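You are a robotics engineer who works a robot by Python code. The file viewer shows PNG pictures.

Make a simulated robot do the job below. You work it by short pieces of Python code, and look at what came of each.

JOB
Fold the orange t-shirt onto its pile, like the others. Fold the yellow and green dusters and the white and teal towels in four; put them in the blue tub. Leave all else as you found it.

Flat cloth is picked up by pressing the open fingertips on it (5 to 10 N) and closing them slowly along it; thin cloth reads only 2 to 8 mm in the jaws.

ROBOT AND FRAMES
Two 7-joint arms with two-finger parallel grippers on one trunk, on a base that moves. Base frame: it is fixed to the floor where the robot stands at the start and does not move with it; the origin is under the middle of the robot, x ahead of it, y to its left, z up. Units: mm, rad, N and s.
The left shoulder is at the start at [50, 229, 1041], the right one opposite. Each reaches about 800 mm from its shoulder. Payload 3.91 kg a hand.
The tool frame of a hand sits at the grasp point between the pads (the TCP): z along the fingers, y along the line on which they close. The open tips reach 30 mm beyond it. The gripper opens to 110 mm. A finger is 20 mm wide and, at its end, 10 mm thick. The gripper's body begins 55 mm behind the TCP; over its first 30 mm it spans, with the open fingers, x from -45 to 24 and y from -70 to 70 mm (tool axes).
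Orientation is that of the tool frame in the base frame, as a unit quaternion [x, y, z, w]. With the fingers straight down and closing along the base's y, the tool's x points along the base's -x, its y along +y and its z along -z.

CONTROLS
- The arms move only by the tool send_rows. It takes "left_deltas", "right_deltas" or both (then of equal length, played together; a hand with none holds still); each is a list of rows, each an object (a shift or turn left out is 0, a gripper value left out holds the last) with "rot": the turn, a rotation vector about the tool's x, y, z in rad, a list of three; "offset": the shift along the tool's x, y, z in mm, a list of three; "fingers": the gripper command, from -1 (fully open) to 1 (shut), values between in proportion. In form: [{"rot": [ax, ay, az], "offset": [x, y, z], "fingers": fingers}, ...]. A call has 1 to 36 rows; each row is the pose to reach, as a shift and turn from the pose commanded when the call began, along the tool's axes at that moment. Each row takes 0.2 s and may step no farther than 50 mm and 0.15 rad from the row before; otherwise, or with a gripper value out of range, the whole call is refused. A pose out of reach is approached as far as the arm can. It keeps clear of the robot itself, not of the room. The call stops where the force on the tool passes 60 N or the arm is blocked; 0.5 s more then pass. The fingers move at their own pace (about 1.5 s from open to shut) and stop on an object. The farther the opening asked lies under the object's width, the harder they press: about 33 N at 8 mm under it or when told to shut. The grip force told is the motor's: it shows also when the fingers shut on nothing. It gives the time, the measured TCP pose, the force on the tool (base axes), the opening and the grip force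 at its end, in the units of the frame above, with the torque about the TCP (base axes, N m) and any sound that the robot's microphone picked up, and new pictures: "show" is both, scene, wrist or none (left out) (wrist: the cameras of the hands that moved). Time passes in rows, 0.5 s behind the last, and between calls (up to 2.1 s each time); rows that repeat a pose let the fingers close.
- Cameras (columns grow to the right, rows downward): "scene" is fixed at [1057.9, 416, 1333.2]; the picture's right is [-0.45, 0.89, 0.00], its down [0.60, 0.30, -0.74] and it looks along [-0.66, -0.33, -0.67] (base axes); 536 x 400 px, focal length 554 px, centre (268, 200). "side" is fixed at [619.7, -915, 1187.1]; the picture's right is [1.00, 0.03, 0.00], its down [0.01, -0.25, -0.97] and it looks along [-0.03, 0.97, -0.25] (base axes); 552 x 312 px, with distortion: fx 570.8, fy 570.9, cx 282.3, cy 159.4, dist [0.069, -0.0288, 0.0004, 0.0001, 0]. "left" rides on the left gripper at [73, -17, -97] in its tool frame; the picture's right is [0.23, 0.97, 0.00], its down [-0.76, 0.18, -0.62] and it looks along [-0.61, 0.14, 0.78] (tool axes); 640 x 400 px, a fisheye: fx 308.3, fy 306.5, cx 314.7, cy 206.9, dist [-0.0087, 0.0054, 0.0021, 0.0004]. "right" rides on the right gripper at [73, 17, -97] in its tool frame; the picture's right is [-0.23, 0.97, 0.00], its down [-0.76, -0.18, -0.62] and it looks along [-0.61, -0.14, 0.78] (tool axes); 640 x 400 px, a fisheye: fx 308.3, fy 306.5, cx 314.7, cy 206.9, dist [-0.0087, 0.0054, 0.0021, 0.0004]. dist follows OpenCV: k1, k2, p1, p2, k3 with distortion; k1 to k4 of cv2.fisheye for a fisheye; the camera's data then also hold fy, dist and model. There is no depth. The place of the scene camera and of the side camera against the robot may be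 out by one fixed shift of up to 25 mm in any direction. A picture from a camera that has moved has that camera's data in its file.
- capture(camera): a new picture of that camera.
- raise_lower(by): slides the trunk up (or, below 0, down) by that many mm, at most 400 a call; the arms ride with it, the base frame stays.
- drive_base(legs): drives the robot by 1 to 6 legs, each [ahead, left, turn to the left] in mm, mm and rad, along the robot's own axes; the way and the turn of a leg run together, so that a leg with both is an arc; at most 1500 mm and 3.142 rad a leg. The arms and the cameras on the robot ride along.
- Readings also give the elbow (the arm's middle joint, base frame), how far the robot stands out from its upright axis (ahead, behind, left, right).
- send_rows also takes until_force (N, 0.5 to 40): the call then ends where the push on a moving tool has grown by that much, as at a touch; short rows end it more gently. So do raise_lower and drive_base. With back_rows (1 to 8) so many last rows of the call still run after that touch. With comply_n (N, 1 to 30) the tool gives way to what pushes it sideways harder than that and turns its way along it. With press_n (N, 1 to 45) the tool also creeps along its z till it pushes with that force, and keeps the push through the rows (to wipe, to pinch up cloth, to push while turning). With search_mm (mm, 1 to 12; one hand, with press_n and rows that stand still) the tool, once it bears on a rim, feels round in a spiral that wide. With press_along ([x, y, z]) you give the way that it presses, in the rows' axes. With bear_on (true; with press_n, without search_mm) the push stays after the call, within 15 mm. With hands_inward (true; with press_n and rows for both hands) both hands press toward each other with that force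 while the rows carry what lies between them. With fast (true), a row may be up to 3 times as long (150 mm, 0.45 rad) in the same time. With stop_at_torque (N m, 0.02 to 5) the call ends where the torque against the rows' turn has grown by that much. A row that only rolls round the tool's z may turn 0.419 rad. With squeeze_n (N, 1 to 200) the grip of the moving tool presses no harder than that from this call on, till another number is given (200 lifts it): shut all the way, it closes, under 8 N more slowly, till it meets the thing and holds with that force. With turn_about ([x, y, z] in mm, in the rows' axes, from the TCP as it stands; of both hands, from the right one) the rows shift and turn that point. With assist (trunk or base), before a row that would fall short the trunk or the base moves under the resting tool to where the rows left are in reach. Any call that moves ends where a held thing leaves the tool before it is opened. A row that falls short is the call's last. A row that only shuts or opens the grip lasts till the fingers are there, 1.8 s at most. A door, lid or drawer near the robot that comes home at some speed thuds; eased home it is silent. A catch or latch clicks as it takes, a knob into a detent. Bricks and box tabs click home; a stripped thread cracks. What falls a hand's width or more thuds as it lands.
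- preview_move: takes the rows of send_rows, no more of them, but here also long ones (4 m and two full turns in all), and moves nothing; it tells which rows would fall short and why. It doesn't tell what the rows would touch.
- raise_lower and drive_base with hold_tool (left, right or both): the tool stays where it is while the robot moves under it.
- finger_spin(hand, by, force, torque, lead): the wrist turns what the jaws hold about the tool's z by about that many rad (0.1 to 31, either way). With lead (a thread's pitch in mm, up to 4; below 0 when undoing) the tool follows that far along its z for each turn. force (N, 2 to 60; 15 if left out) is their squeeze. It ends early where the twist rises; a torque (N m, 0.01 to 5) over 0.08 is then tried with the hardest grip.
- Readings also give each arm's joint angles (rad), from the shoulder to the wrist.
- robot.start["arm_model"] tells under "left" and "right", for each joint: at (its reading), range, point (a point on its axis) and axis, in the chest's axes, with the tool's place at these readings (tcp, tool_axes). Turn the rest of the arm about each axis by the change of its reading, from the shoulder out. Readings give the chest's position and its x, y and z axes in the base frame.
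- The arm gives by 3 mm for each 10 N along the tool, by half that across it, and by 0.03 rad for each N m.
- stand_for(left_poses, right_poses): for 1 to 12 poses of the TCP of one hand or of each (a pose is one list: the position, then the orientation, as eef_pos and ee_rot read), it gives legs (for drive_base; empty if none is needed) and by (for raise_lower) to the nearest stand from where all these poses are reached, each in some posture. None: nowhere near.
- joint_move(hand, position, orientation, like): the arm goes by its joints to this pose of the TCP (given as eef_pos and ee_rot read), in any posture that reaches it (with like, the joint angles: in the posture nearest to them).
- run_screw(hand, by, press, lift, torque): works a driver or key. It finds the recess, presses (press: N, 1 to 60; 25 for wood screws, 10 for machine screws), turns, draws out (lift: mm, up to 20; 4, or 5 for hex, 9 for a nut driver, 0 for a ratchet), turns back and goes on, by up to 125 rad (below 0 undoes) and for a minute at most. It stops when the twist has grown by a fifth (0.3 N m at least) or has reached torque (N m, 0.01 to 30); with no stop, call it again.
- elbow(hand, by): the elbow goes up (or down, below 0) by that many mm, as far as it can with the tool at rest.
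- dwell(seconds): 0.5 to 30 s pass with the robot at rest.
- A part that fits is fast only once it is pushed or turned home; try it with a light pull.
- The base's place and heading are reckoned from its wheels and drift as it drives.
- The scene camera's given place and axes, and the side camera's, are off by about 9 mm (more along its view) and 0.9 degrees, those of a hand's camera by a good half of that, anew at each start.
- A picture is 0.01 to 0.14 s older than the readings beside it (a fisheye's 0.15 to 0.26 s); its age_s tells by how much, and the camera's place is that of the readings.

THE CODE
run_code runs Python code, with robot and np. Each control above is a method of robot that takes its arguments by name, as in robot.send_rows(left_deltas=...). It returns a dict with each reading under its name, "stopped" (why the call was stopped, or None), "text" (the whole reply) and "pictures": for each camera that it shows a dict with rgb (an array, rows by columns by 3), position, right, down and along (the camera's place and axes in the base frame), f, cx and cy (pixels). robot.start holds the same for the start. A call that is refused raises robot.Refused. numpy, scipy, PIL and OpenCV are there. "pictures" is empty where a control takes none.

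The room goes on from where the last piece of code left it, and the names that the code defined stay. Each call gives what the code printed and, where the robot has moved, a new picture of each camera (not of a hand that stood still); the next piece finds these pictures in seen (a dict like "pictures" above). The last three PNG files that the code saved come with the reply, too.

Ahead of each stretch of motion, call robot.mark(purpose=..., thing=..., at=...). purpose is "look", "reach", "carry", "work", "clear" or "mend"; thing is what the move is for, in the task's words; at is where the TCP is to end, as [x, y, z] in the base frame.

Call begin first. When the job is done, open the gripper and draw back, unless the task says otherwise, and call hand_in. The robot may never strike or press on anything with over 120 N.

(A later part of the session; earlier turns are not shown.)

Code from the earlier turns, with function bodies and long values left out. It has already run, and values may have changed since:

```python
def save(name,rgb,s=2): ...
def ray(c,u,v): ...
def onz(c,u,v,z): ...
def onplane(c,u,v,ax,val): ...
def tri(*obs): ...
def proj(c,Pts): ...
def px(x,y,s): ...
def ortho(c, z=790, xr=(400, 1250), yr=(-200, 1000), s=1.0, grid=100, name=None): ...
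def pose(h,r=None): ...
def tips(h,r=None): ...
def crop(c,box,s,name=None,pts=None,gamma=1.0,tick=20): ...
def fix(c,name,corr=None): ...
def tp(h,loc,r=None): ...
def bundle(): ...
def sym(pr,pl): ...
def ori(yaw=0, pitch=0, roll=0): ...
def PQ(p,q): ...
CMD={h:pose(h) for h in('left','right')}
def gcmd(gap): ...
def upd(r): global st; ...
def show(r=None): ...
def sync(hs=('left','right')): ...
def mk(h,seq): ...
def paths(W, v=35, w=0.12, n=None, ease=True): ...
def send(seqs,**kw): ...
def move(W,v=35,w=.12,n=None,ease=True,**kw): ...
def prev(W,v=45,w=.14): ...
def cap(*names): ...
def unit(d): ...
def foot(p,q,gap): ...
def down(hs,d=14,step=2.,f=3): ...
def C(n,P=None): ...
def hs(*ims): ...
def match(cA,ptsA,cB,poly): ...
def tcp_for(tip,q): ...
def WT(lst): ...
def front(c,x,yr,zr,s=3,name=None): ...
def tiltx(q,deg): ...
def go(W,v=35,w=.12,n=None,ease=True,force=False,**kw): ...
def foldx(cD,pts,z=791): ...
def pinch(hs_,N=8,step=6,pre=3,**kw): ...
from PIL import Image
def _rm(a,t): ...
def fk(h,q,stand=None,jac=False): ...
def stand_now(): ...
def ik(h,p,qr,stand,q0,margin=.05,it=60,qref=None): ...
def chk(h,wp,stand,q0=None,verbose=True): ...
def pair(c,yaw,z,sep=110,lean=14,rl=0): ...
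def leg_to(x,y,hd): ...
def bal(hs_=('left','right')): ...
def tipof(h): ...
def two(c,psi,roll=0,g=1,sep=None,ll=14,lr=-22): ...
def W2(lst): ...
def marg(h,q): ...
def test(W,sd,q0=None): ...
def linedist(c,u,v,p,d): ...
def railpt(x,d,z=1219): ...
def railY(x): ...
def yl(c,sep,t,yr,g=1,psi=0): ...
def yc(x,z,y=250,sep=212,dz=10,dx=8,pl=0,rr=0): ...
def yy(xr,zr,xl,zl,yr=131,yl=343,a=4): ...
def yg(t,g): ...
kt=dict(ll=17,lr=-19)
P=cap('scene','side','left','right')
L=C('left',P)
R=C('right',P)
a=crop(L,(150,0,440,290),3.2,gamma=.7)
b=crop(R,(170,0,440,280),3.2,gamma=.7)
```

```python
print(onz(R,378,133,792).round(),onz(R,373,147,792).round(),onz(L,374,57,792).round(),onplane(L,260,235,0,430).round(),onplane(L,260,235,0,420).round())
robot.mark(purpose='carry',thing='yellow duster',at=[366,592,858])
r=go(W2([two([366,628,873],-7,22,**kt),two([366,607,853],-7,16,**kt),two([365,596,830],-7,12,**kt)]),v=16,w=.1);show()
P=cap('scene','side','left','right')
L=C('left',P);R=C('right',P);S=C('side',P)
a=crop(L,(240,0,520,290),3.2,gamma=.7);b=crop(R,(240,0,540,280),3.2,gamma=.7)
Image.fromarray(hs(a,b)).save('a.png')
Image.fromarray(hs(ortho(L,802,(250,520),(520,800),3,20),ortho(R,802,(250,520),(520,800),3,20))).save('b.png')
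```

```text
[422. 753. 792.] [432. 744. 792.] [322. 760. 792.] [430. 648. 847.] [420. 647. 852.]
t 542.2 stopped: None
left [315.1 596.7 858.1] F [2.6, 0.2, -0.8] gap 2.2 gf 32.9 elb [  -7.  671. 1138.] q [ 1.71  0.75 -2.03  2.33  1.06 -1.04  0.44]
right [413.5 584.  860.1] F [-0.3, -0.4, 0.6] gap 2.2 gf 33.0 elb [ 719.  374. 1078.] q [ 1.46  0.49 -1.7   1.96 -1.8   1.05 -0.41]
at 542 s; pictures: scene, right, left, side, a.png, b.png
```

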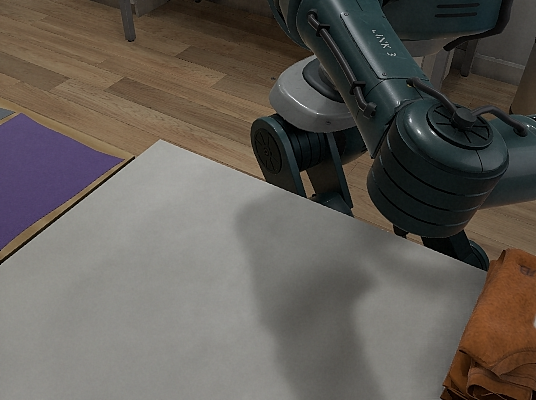

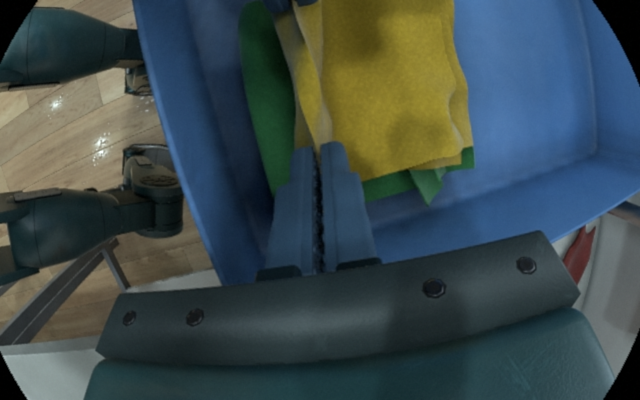

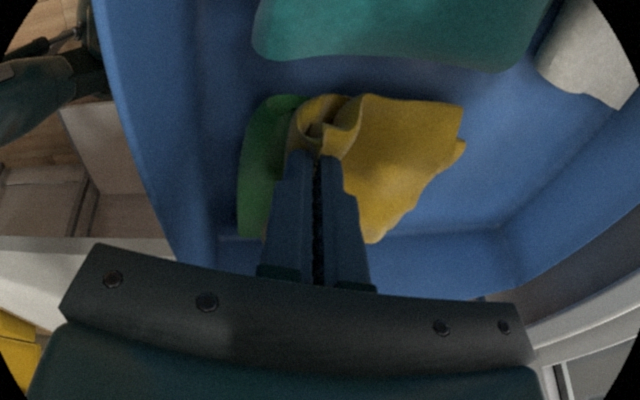

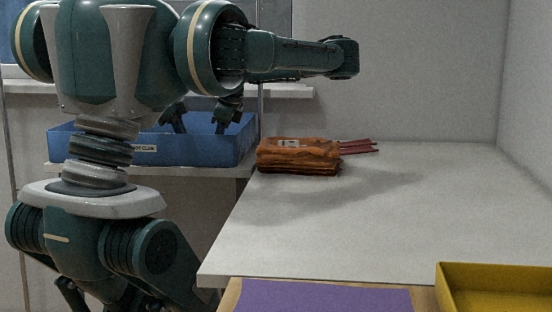

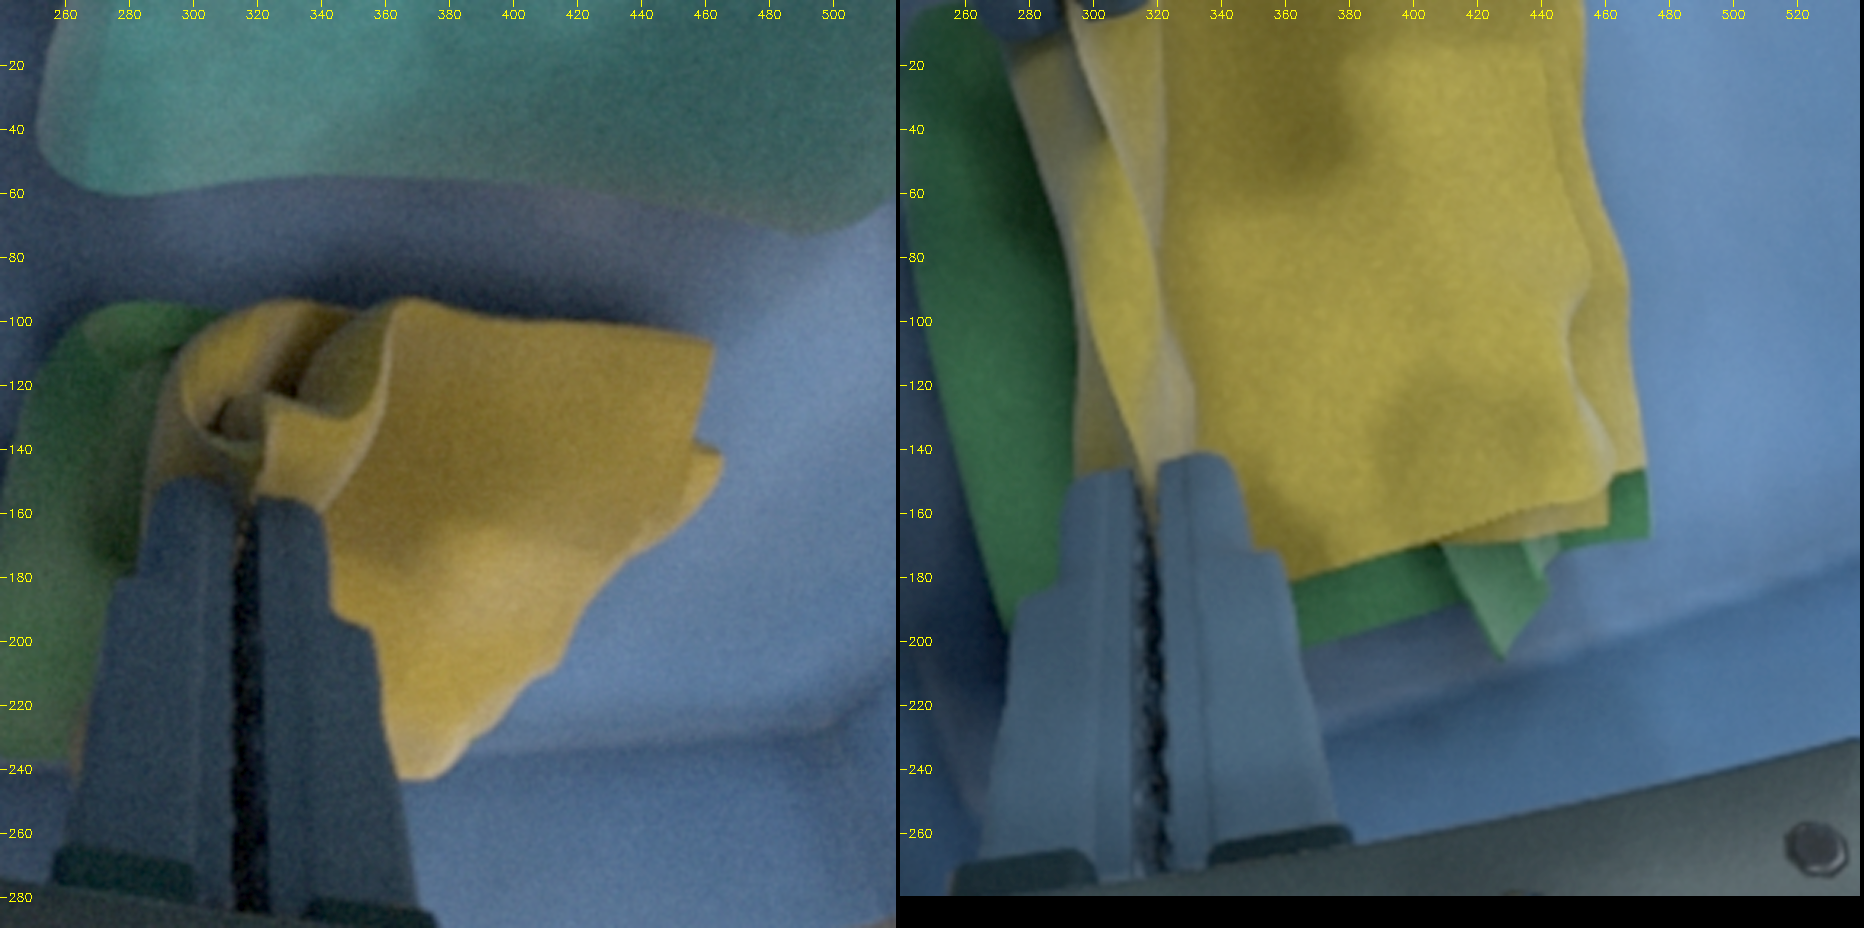

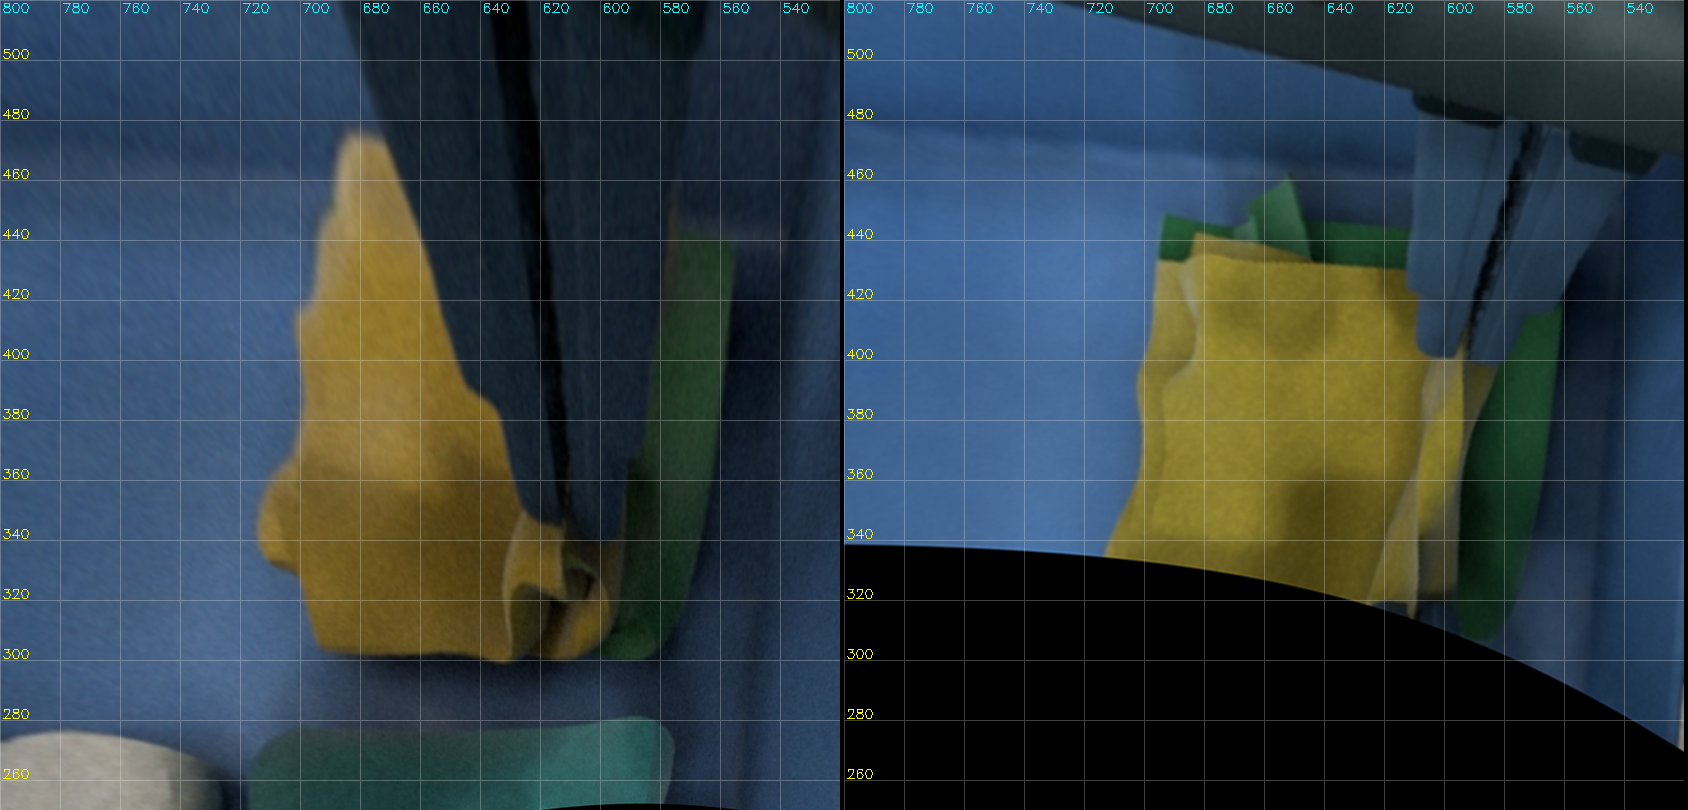

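```python
robot.mark(purpose='mend',thing='green duster',at=[366,695,965])
r=go(W2([two([366,614,858],-7,19,**kt),two([367,650,892],-7,30,**kt),two([368,692,922],-6,40,**kt),two([368,716,942],-6,46,**kt)]),v=20,w=.11);show()
P=cap('scene','side','left','right')
L=C('left',P);R=C('right',P);S=C('side',P)
a=crop(L,(20,0,360,300),2.8,gamma=.7);b=crop(R,(60,0,360,300),2.8,gamma=.7)
Image.fromarray(hs(a,b)).save('a.png')
Image.fromarray(hs(ortho(L,799,(250,520),(520,800),3,20),ortho(R,799,(250,520),(520,800),3,20))).save('b.png')
```

```text
t 544.9 stopped: None
left [316.6 701.1 962.1] F [2.3, 0.5, -0.7] gap 2.2 gf 33.5 elb [ -26.  658. 1181.] q [ 1.92  0.8  -2.04  2.35  0.7  -1.25  0.42]
right [415.7 690.7 963.9] F [0.1, -0.5, 1.0] gap 2.2 gf 32.8 elb [ 712.  386. 1107.] q [ 1.56  0.45 -1.63  1.92 -2.26  0.9  -0.32]
at 545 s; pictures: scene, right, left, side, a.png, b.png
```

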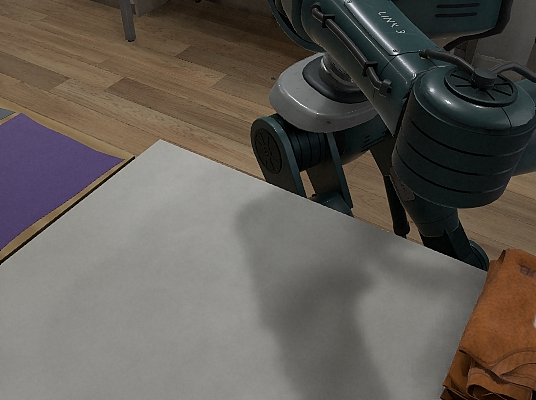

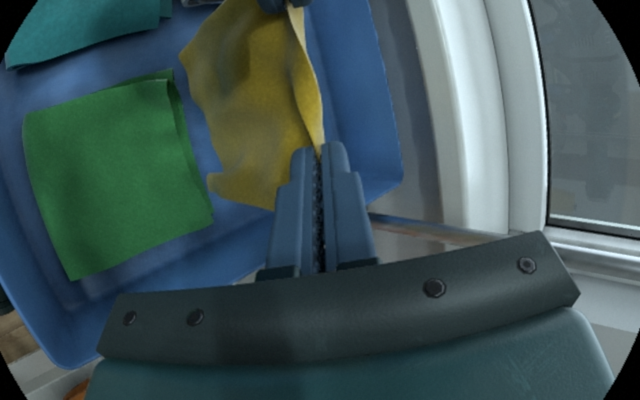

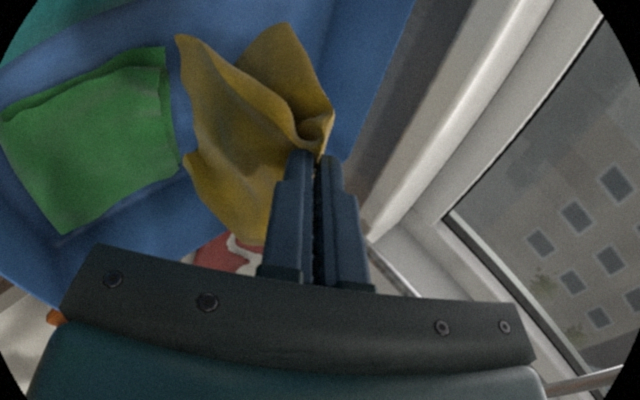

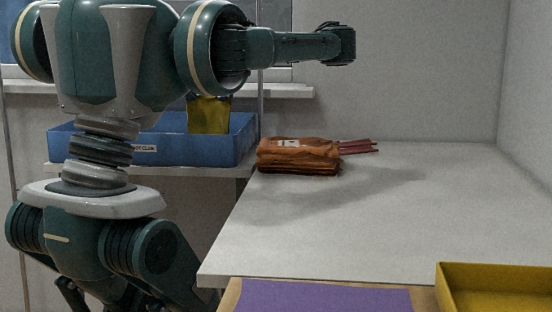

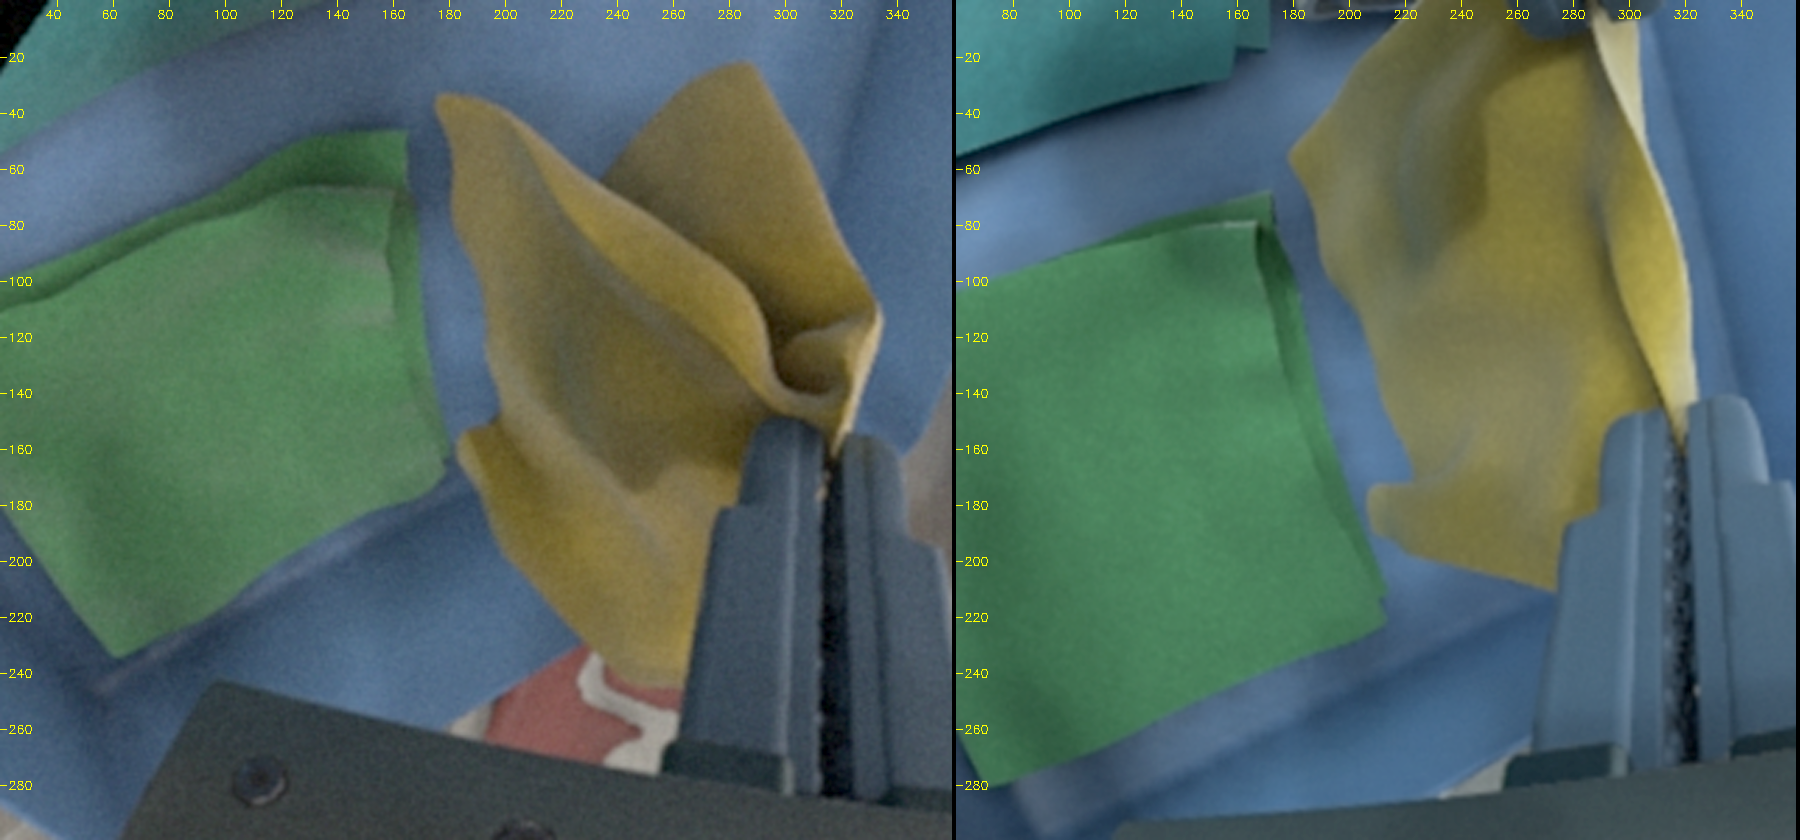

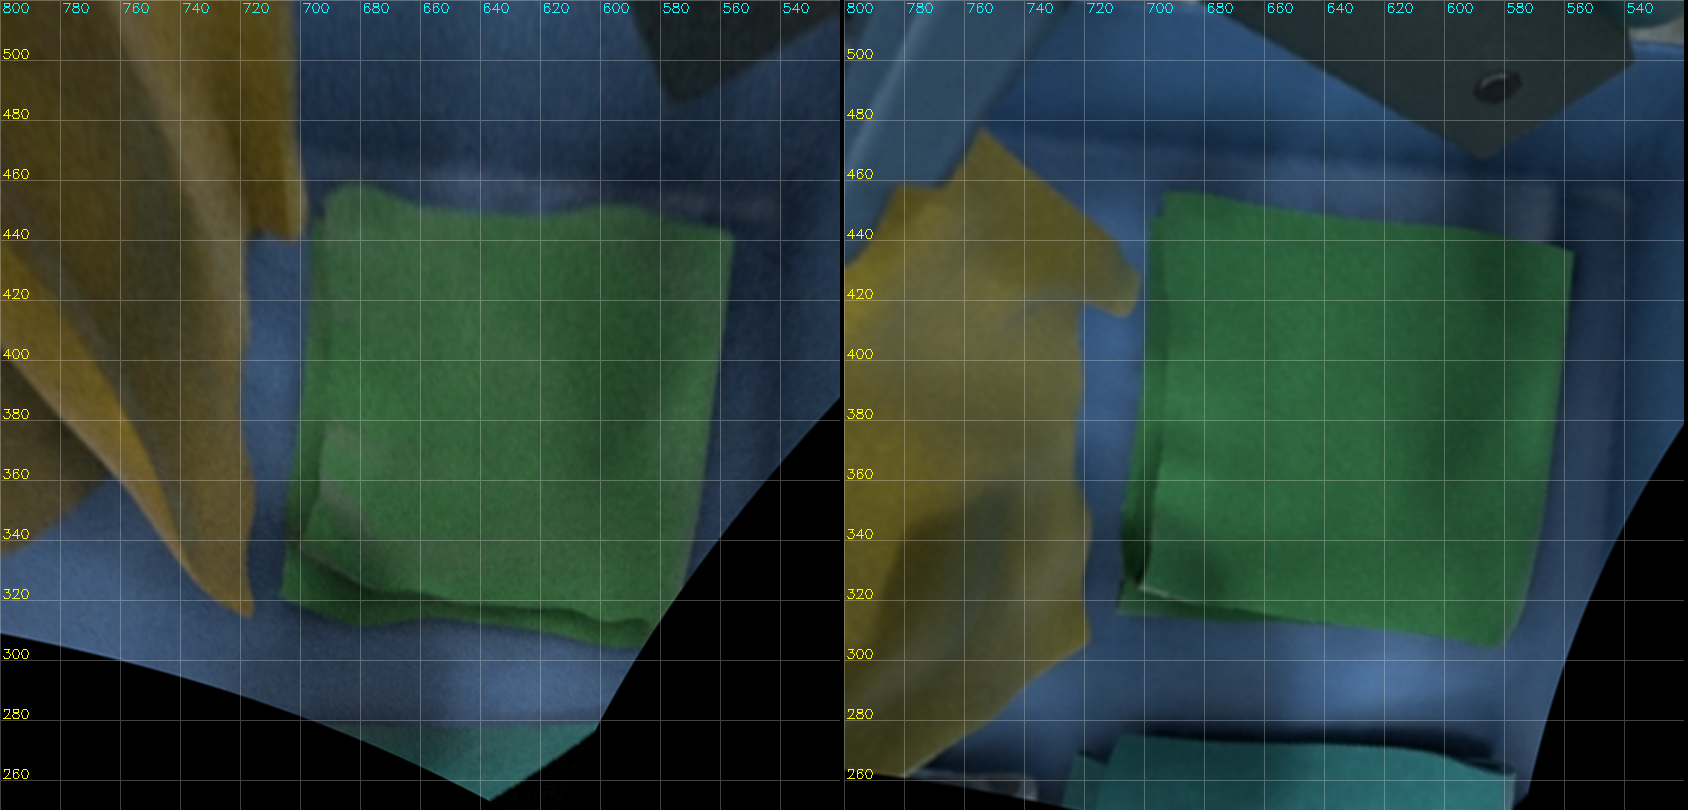

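```python
print('near tube',tri((L,176,35),(R,179,56)))
print('near hem',tri((L,184,157),(R,207,174)),tri((L,186,166),(R,207,190)))
print('hem mid',tri((L,197,148),(R,222,170)))
print('far tube',onplane(L,285,22,0,305).round())
print(tipof('left'),tipof('right'))
for uv in[(189,133),(210,133),(229,133)]:print(onplane(S,*uv,1,715).round())
crop(S,(165,80,265,150),9,'a.png',gamma=.7)
```

```text
near tube (array([310.3, 714. , 809.7]), [0.8, 0.8])
near hem (array([409.7, 694.7, 828.4]), [1.4, 1.4]) (array([421.4, 692. , 827.8]), [0.7, 0.7])
hem mid (array([413. , 709.3, 823.8]), [1.4, 1.4])
far tube [305. 776. 847.]
[327.49006639 720.70931914 942.17812617] [408.00709537 711.9750706  944.19744714]
[313. 715. 835.]
[374. 715. 835.]
[430. 715. 835.]
at 545 s; pictures: a.png
```

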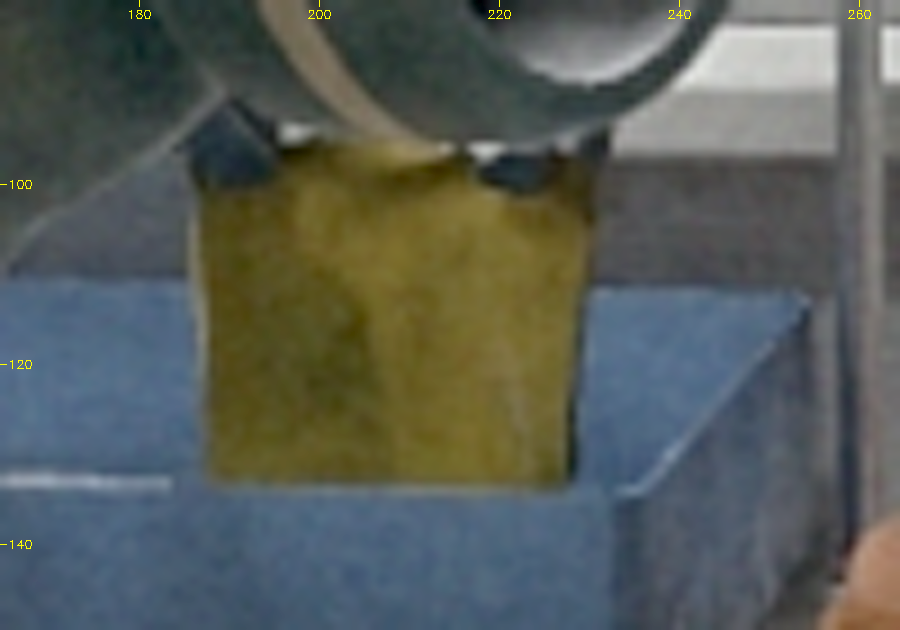

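```python
def tw(c,psi,roll,dz=-12,g=1):
    a,b=two(c,psi,roll,g,**kt);return a,(b[0]+[0,0,dz],b[1],b[2])
robot.mark(purpose='carry',thing='yellow duster',at=[362,725,915])
s=paths(W2([tw([366,790,946],-5,49,-8),tw([366,831,929],-5,50)]),22,.1)
W=W2([tw([366,831,927],-5,50),tw([364,797,920],-5,50),tw([362,766,909],-5,49),tw([360,746,897],-5,47)])
seq={h:s[h]+W[h] for h in W}
t=robot.preview_move(**{h+'_deltas':mk(h,x) for h,x in seq.items()})['text'];print(t)
if 'every row' in t: r=send(seq)
show()
P=cap('scene','side','left','right')
L=C('left',P);R=C('right',P);S=C('side',P)
a=crop(L,(130,0,400,290),3.5,gamma=.7);b=crop(R,(130,0,400,260),3.5,gamma=.7)
Image.fromarray(hs(a,b)).save('a.png')
```

```text
every row is in reach
t 547.7 stopped: None
left [309.  729.4 916.1] F [3.9, 0.4, -1.8] gap 2.2 gf 33.0 elb [ -30.  662. 1152.] q [ 1.8   0.82 -2.1   2.26  0.52 -1.19  0.44]
right [407.6 722.  906.8] F [-1.2, -0.4, 1.6] gap 2.2 gf 33.0 elb [ 693.  401. 1067.] q [ 1.43  0.36 -1.66  1.76 -2.4   0.8  -0.35]
at 548 s; pictures: scene, right, left, side, a.png
```

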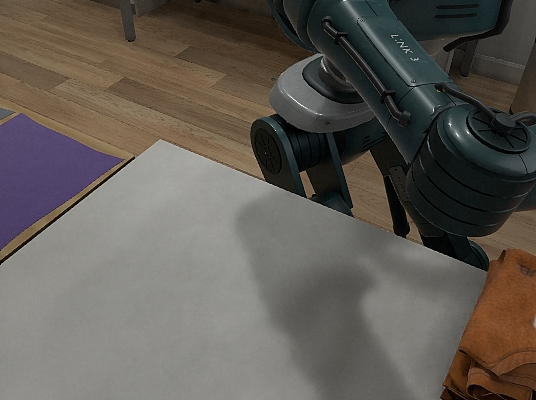

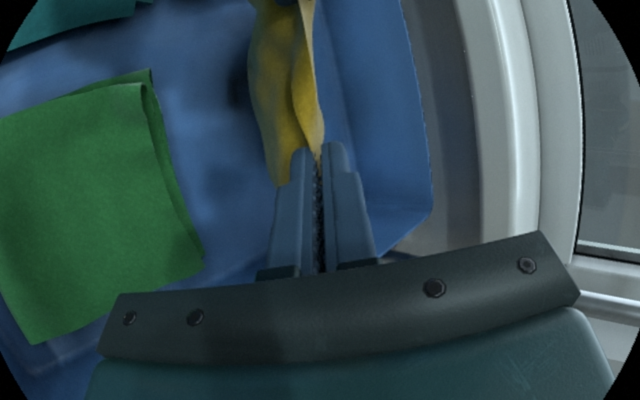

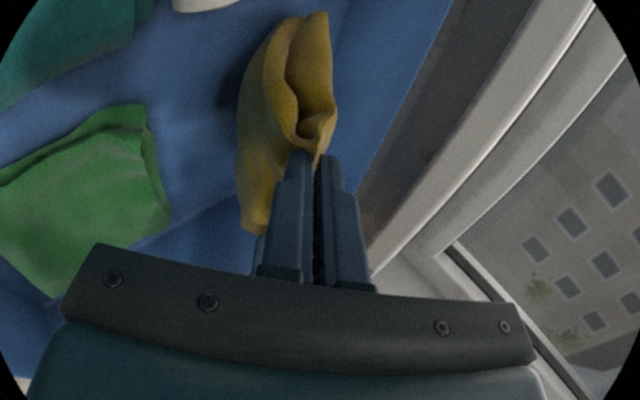

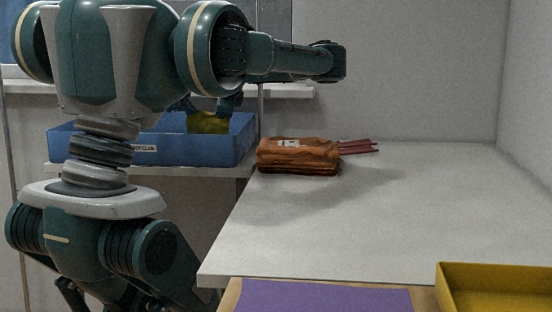

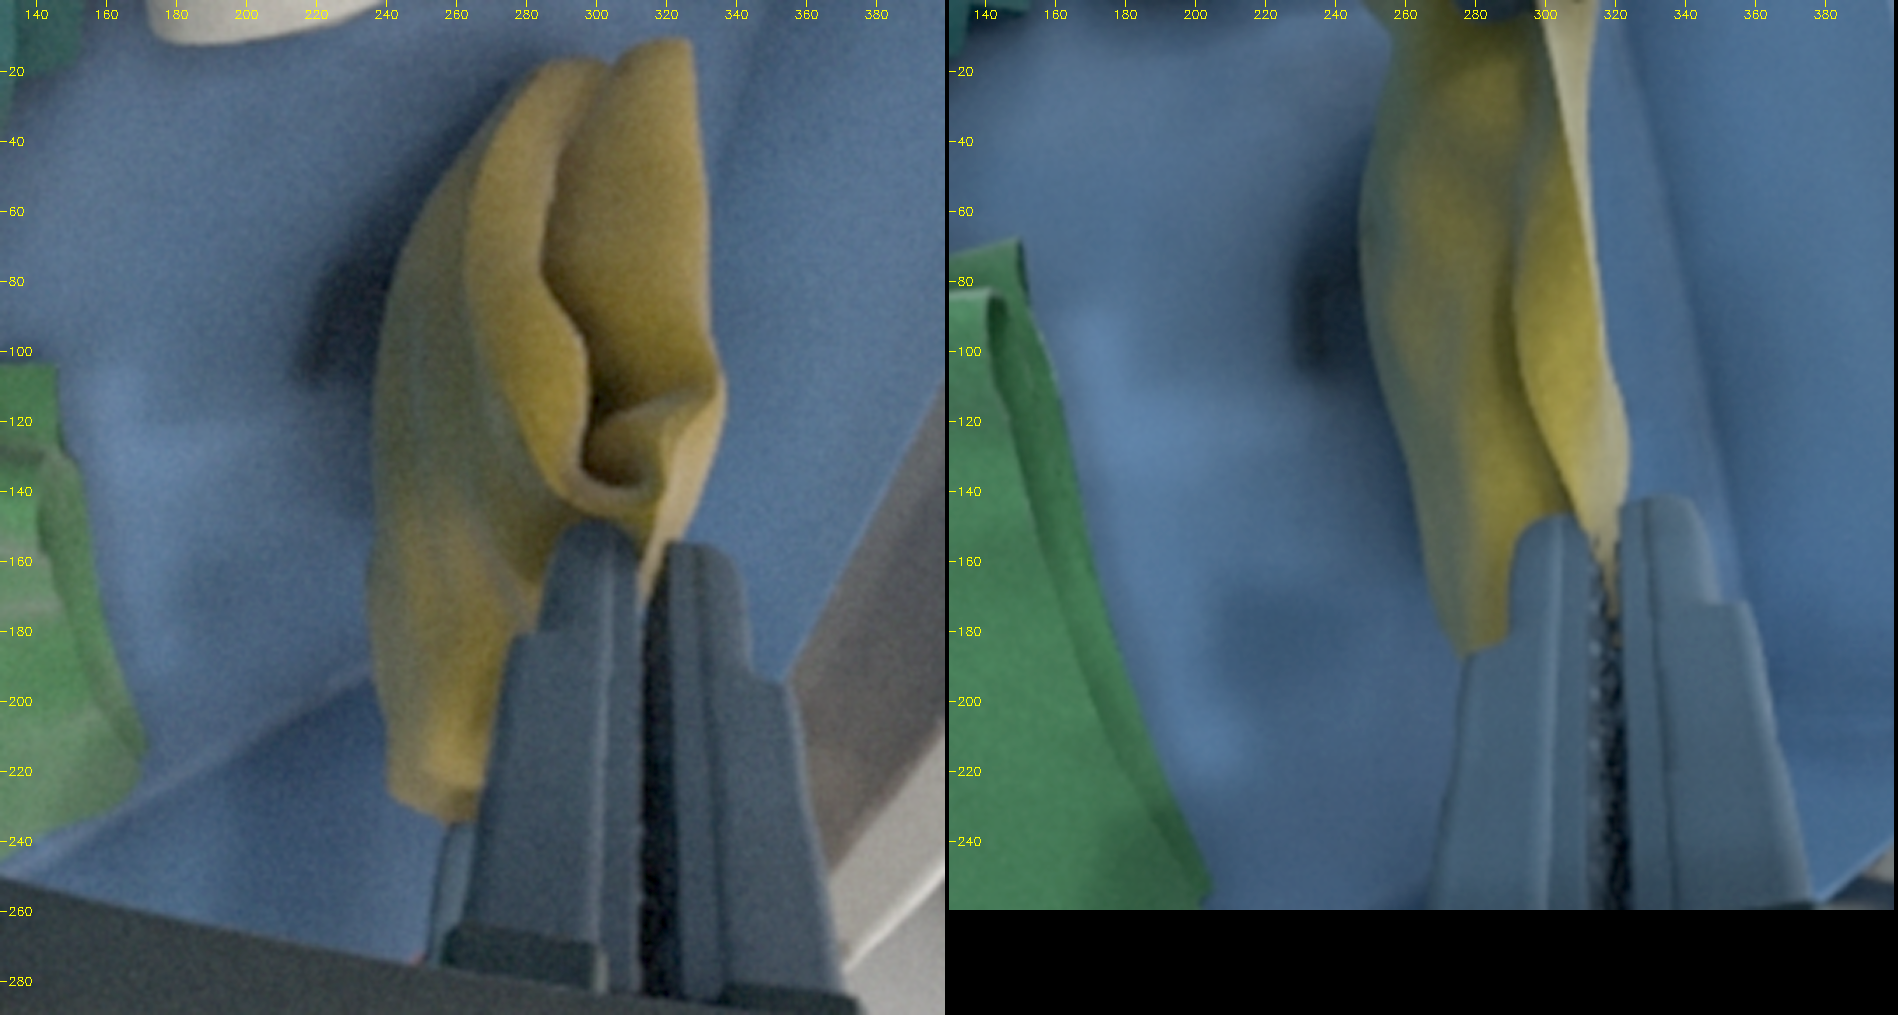

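```python
print(onz(L,303,17,793).round(),onz(L,327,12,795).round())
robot.mark(purpose='carry',thing='yellow duster',at=[357,705,845])
r=go(W2([tw([359,728,870],-5,41,-9),tw([358,717,842],-5,33,-6),tw([358,714,818],-5,26,-4)]),v=15,w=.1);show()
P=cap('scene','side','left','right')
L=C('left',P);R=C('right',P);S=C('side',P)
a=crop(L,(220,0,500,290),3.2,gamma=.7);b=crop(R,(220,0,520,280),3.2,gamma=.7)
Image.fromarray(hs(a,b)).save('a.png')
Image.fromarray(hs(ortho(L,797,(250,520),(620,900),3,20),ortho(R,797,(250,520),(620,900),3,20))).save('b.png')
```

```text
[301. 832. 793.] [300. 855. 795.]
t 549.6 stopped: None
left [307.9 705.9 843.9] F [2.5, 0.4, -1.1] gap 2.2 gf 32.8 elb [ -25.  666. 1135.] q [ 1.72  0.8  -2.12  2.13  0.84 -0.95  0.34]
right [406.5 697.1 841.4] F [-0.3, -0.7, 1.1] gap 2.2 gf 33.3 elb [ 678.  413. 1064.] q [ 1.43  0.3  -1.73  1.61 -1.94  0.85 -0.56]
at 550 s; pictures: scene, right, left, side, a.png, b.png
```

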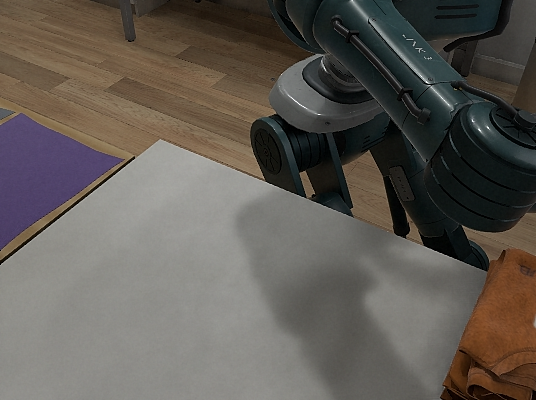

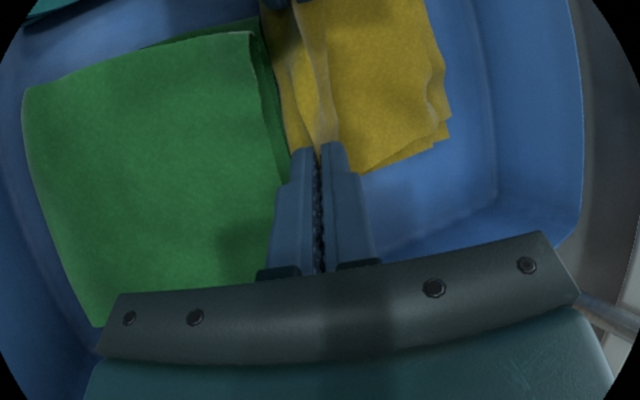

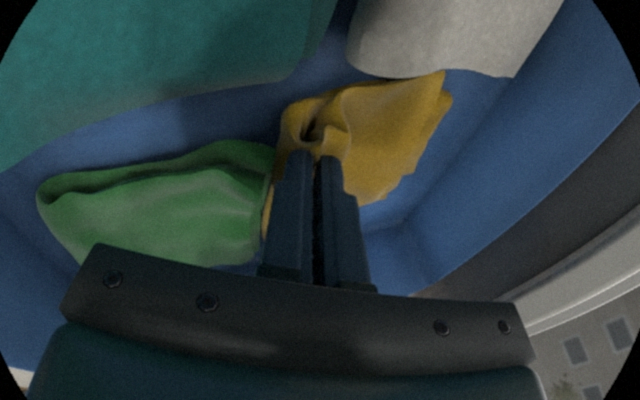

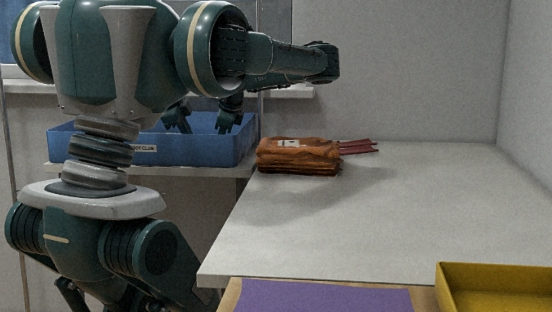

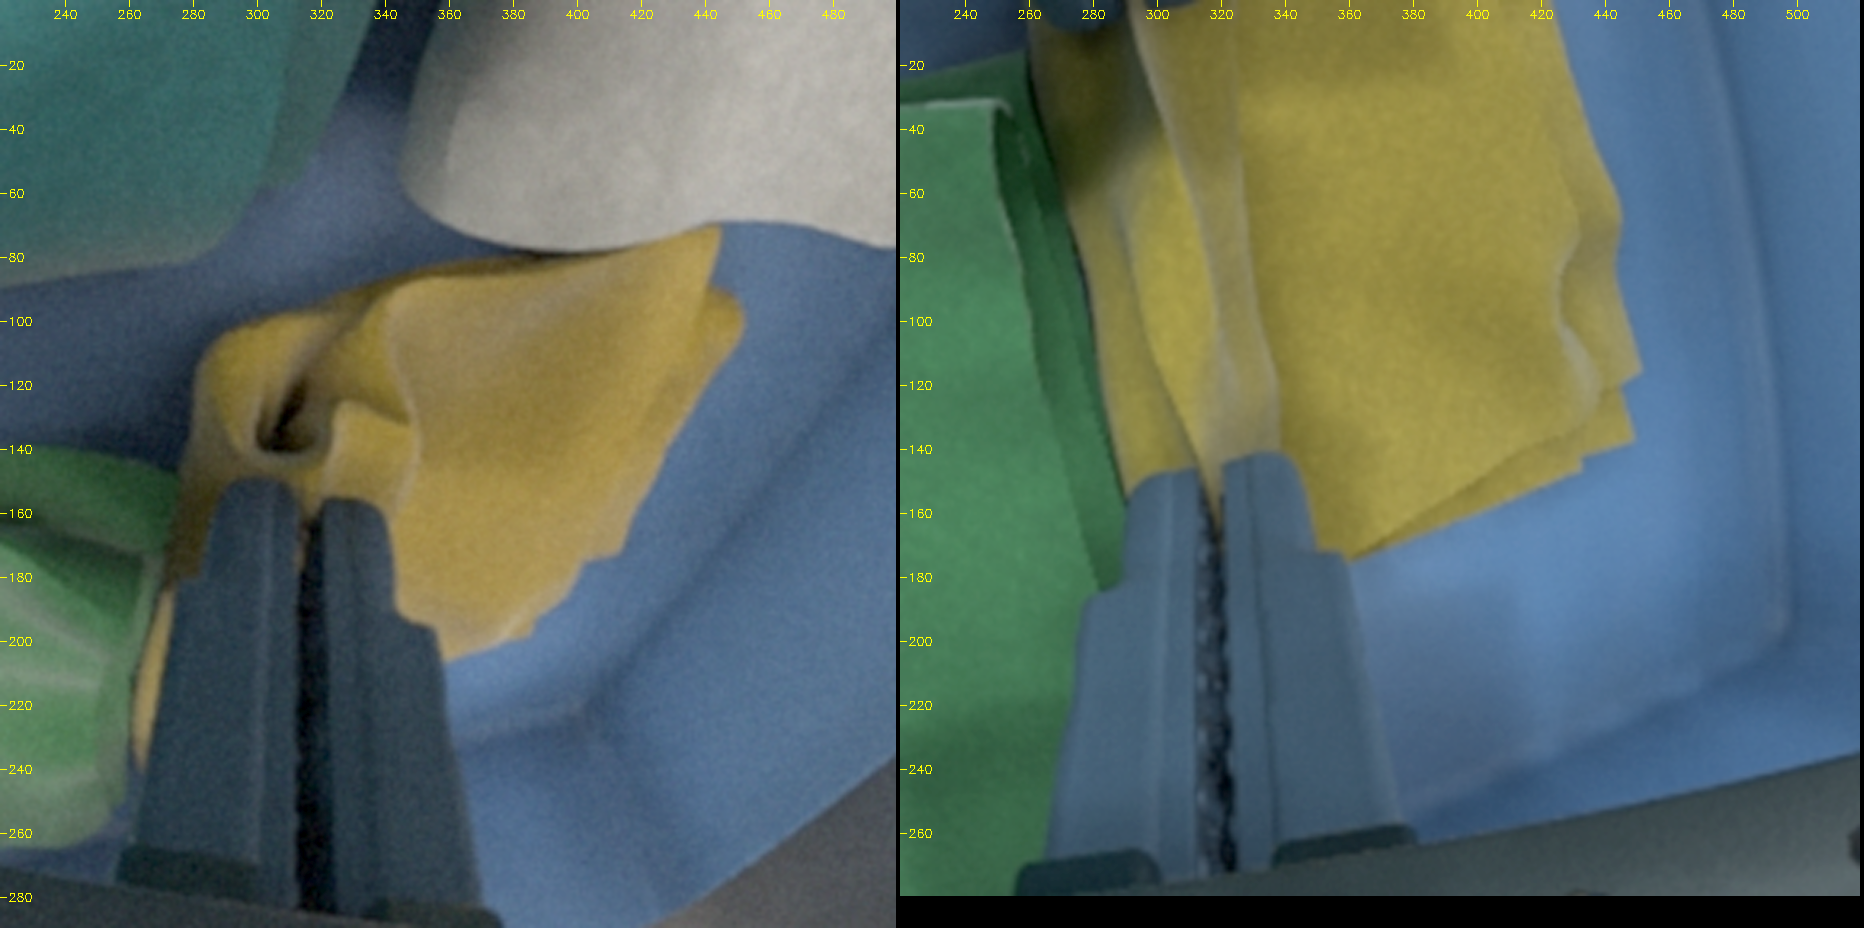

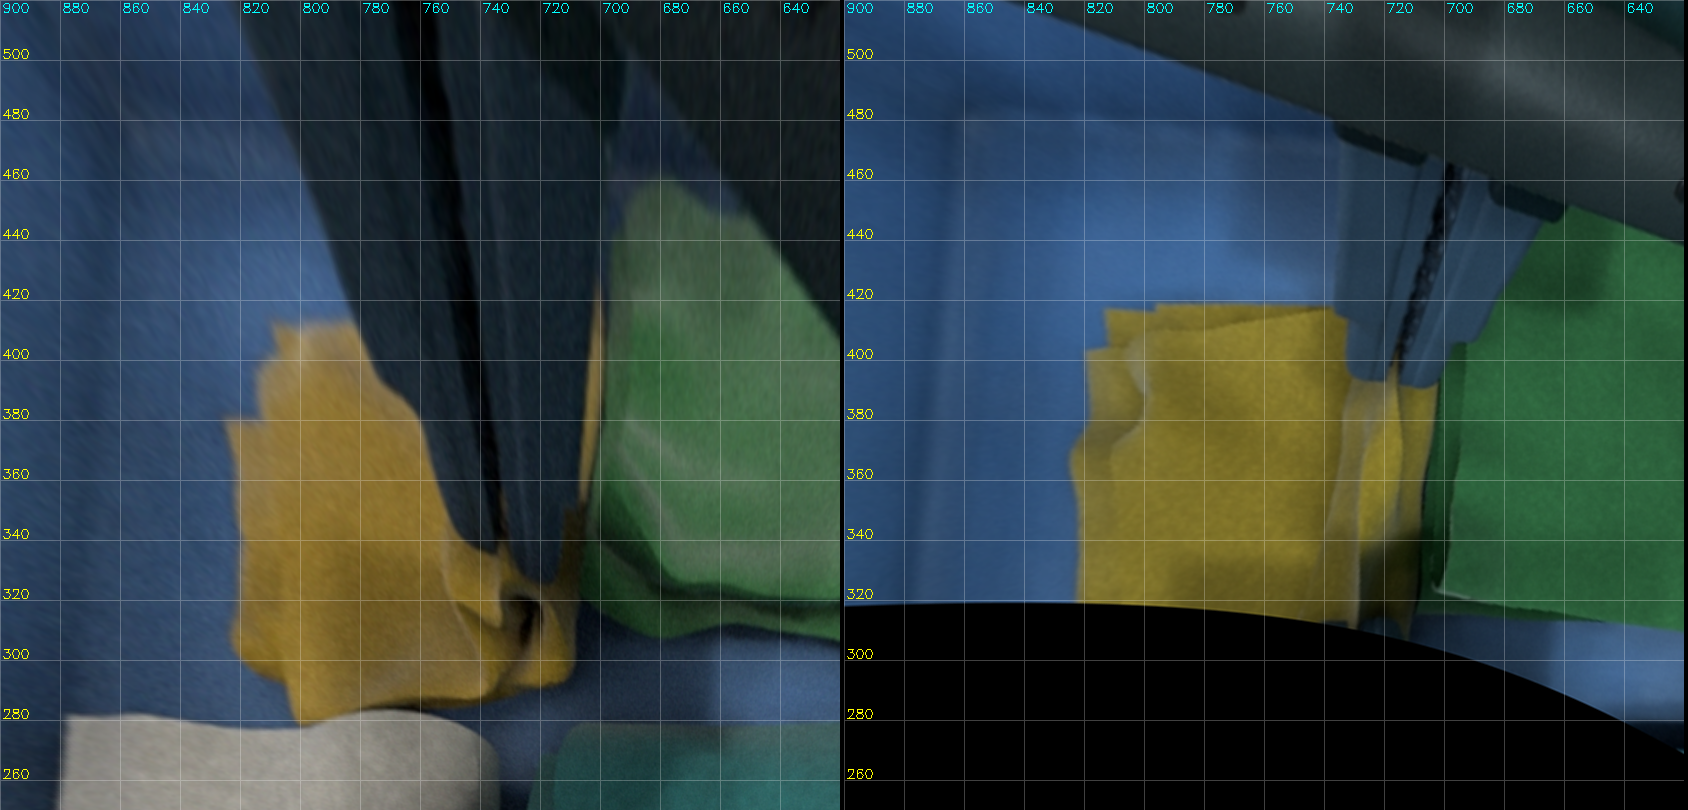

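```python
g1,g2=gcmd(18),gcmd(34)
robot.mark(purpose='clear',thing='yellow duster',at=[340,650,1010])
W=W2([tw([358,711,826],-5,24,-4,g2),tw([357,700,865],-5,20,-2,g2),two([345,660,980],-5,12,g2,sep=150,ll=10,lr=-12)])
s=paths(W,24,.12)
seq={h:[(CMD[h][0],CMD[h][1],g1)]+[(p,q,min(g,g1) if i<1 else g2) for i,(p,q,g) in enumerate(s[h])] for h in s}
t=robot.preview_move(**{h+'_deltas':mk(h,x) for h,x in seq.items()})['text'];print(t)
if 'every row' in t: r=send(seq)
show()
P=cap('scene','side','left','right')
L=C('left',P);R=C('right',P);S=C('side',P)
Image.fromarray(P['left']['rgb']).resize((1600,1000),Image.BICUBIC).save('a.png')
Image.fromarray(P['right']['rgb']).resize((1600,1000),Image.BICUBIC).save('b.png')
Image.fromarray(hs(ortho(L,802,(0,520),(520,920),2,50),ortho(R,802,(0,520),(520,920),2,50))).save('c.png')
```

```text
every row is in reach
t 552.3 stopped: None
left [ 264.3  660.9 1008.8] F [0.6, 0.6, -0.8] gap 33.9 gf 0.1 elb [ -72.  626. 1217.] q [ 2.16  0.93 -1.94  2.21  1.7  -1.28  0.  ]
right [ 425.6  646.4 1010.4] F [1.2, -0.7, 0.3] gap 34.2 gf 0.1 elb [ 685.  404. 1169.] q [ 1.76  0.34 -1.55  1.68 -1.43  1.34 -0.59]
at 552 s; pictures: scene, right, left, side, a.png, b.png, c.png
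```

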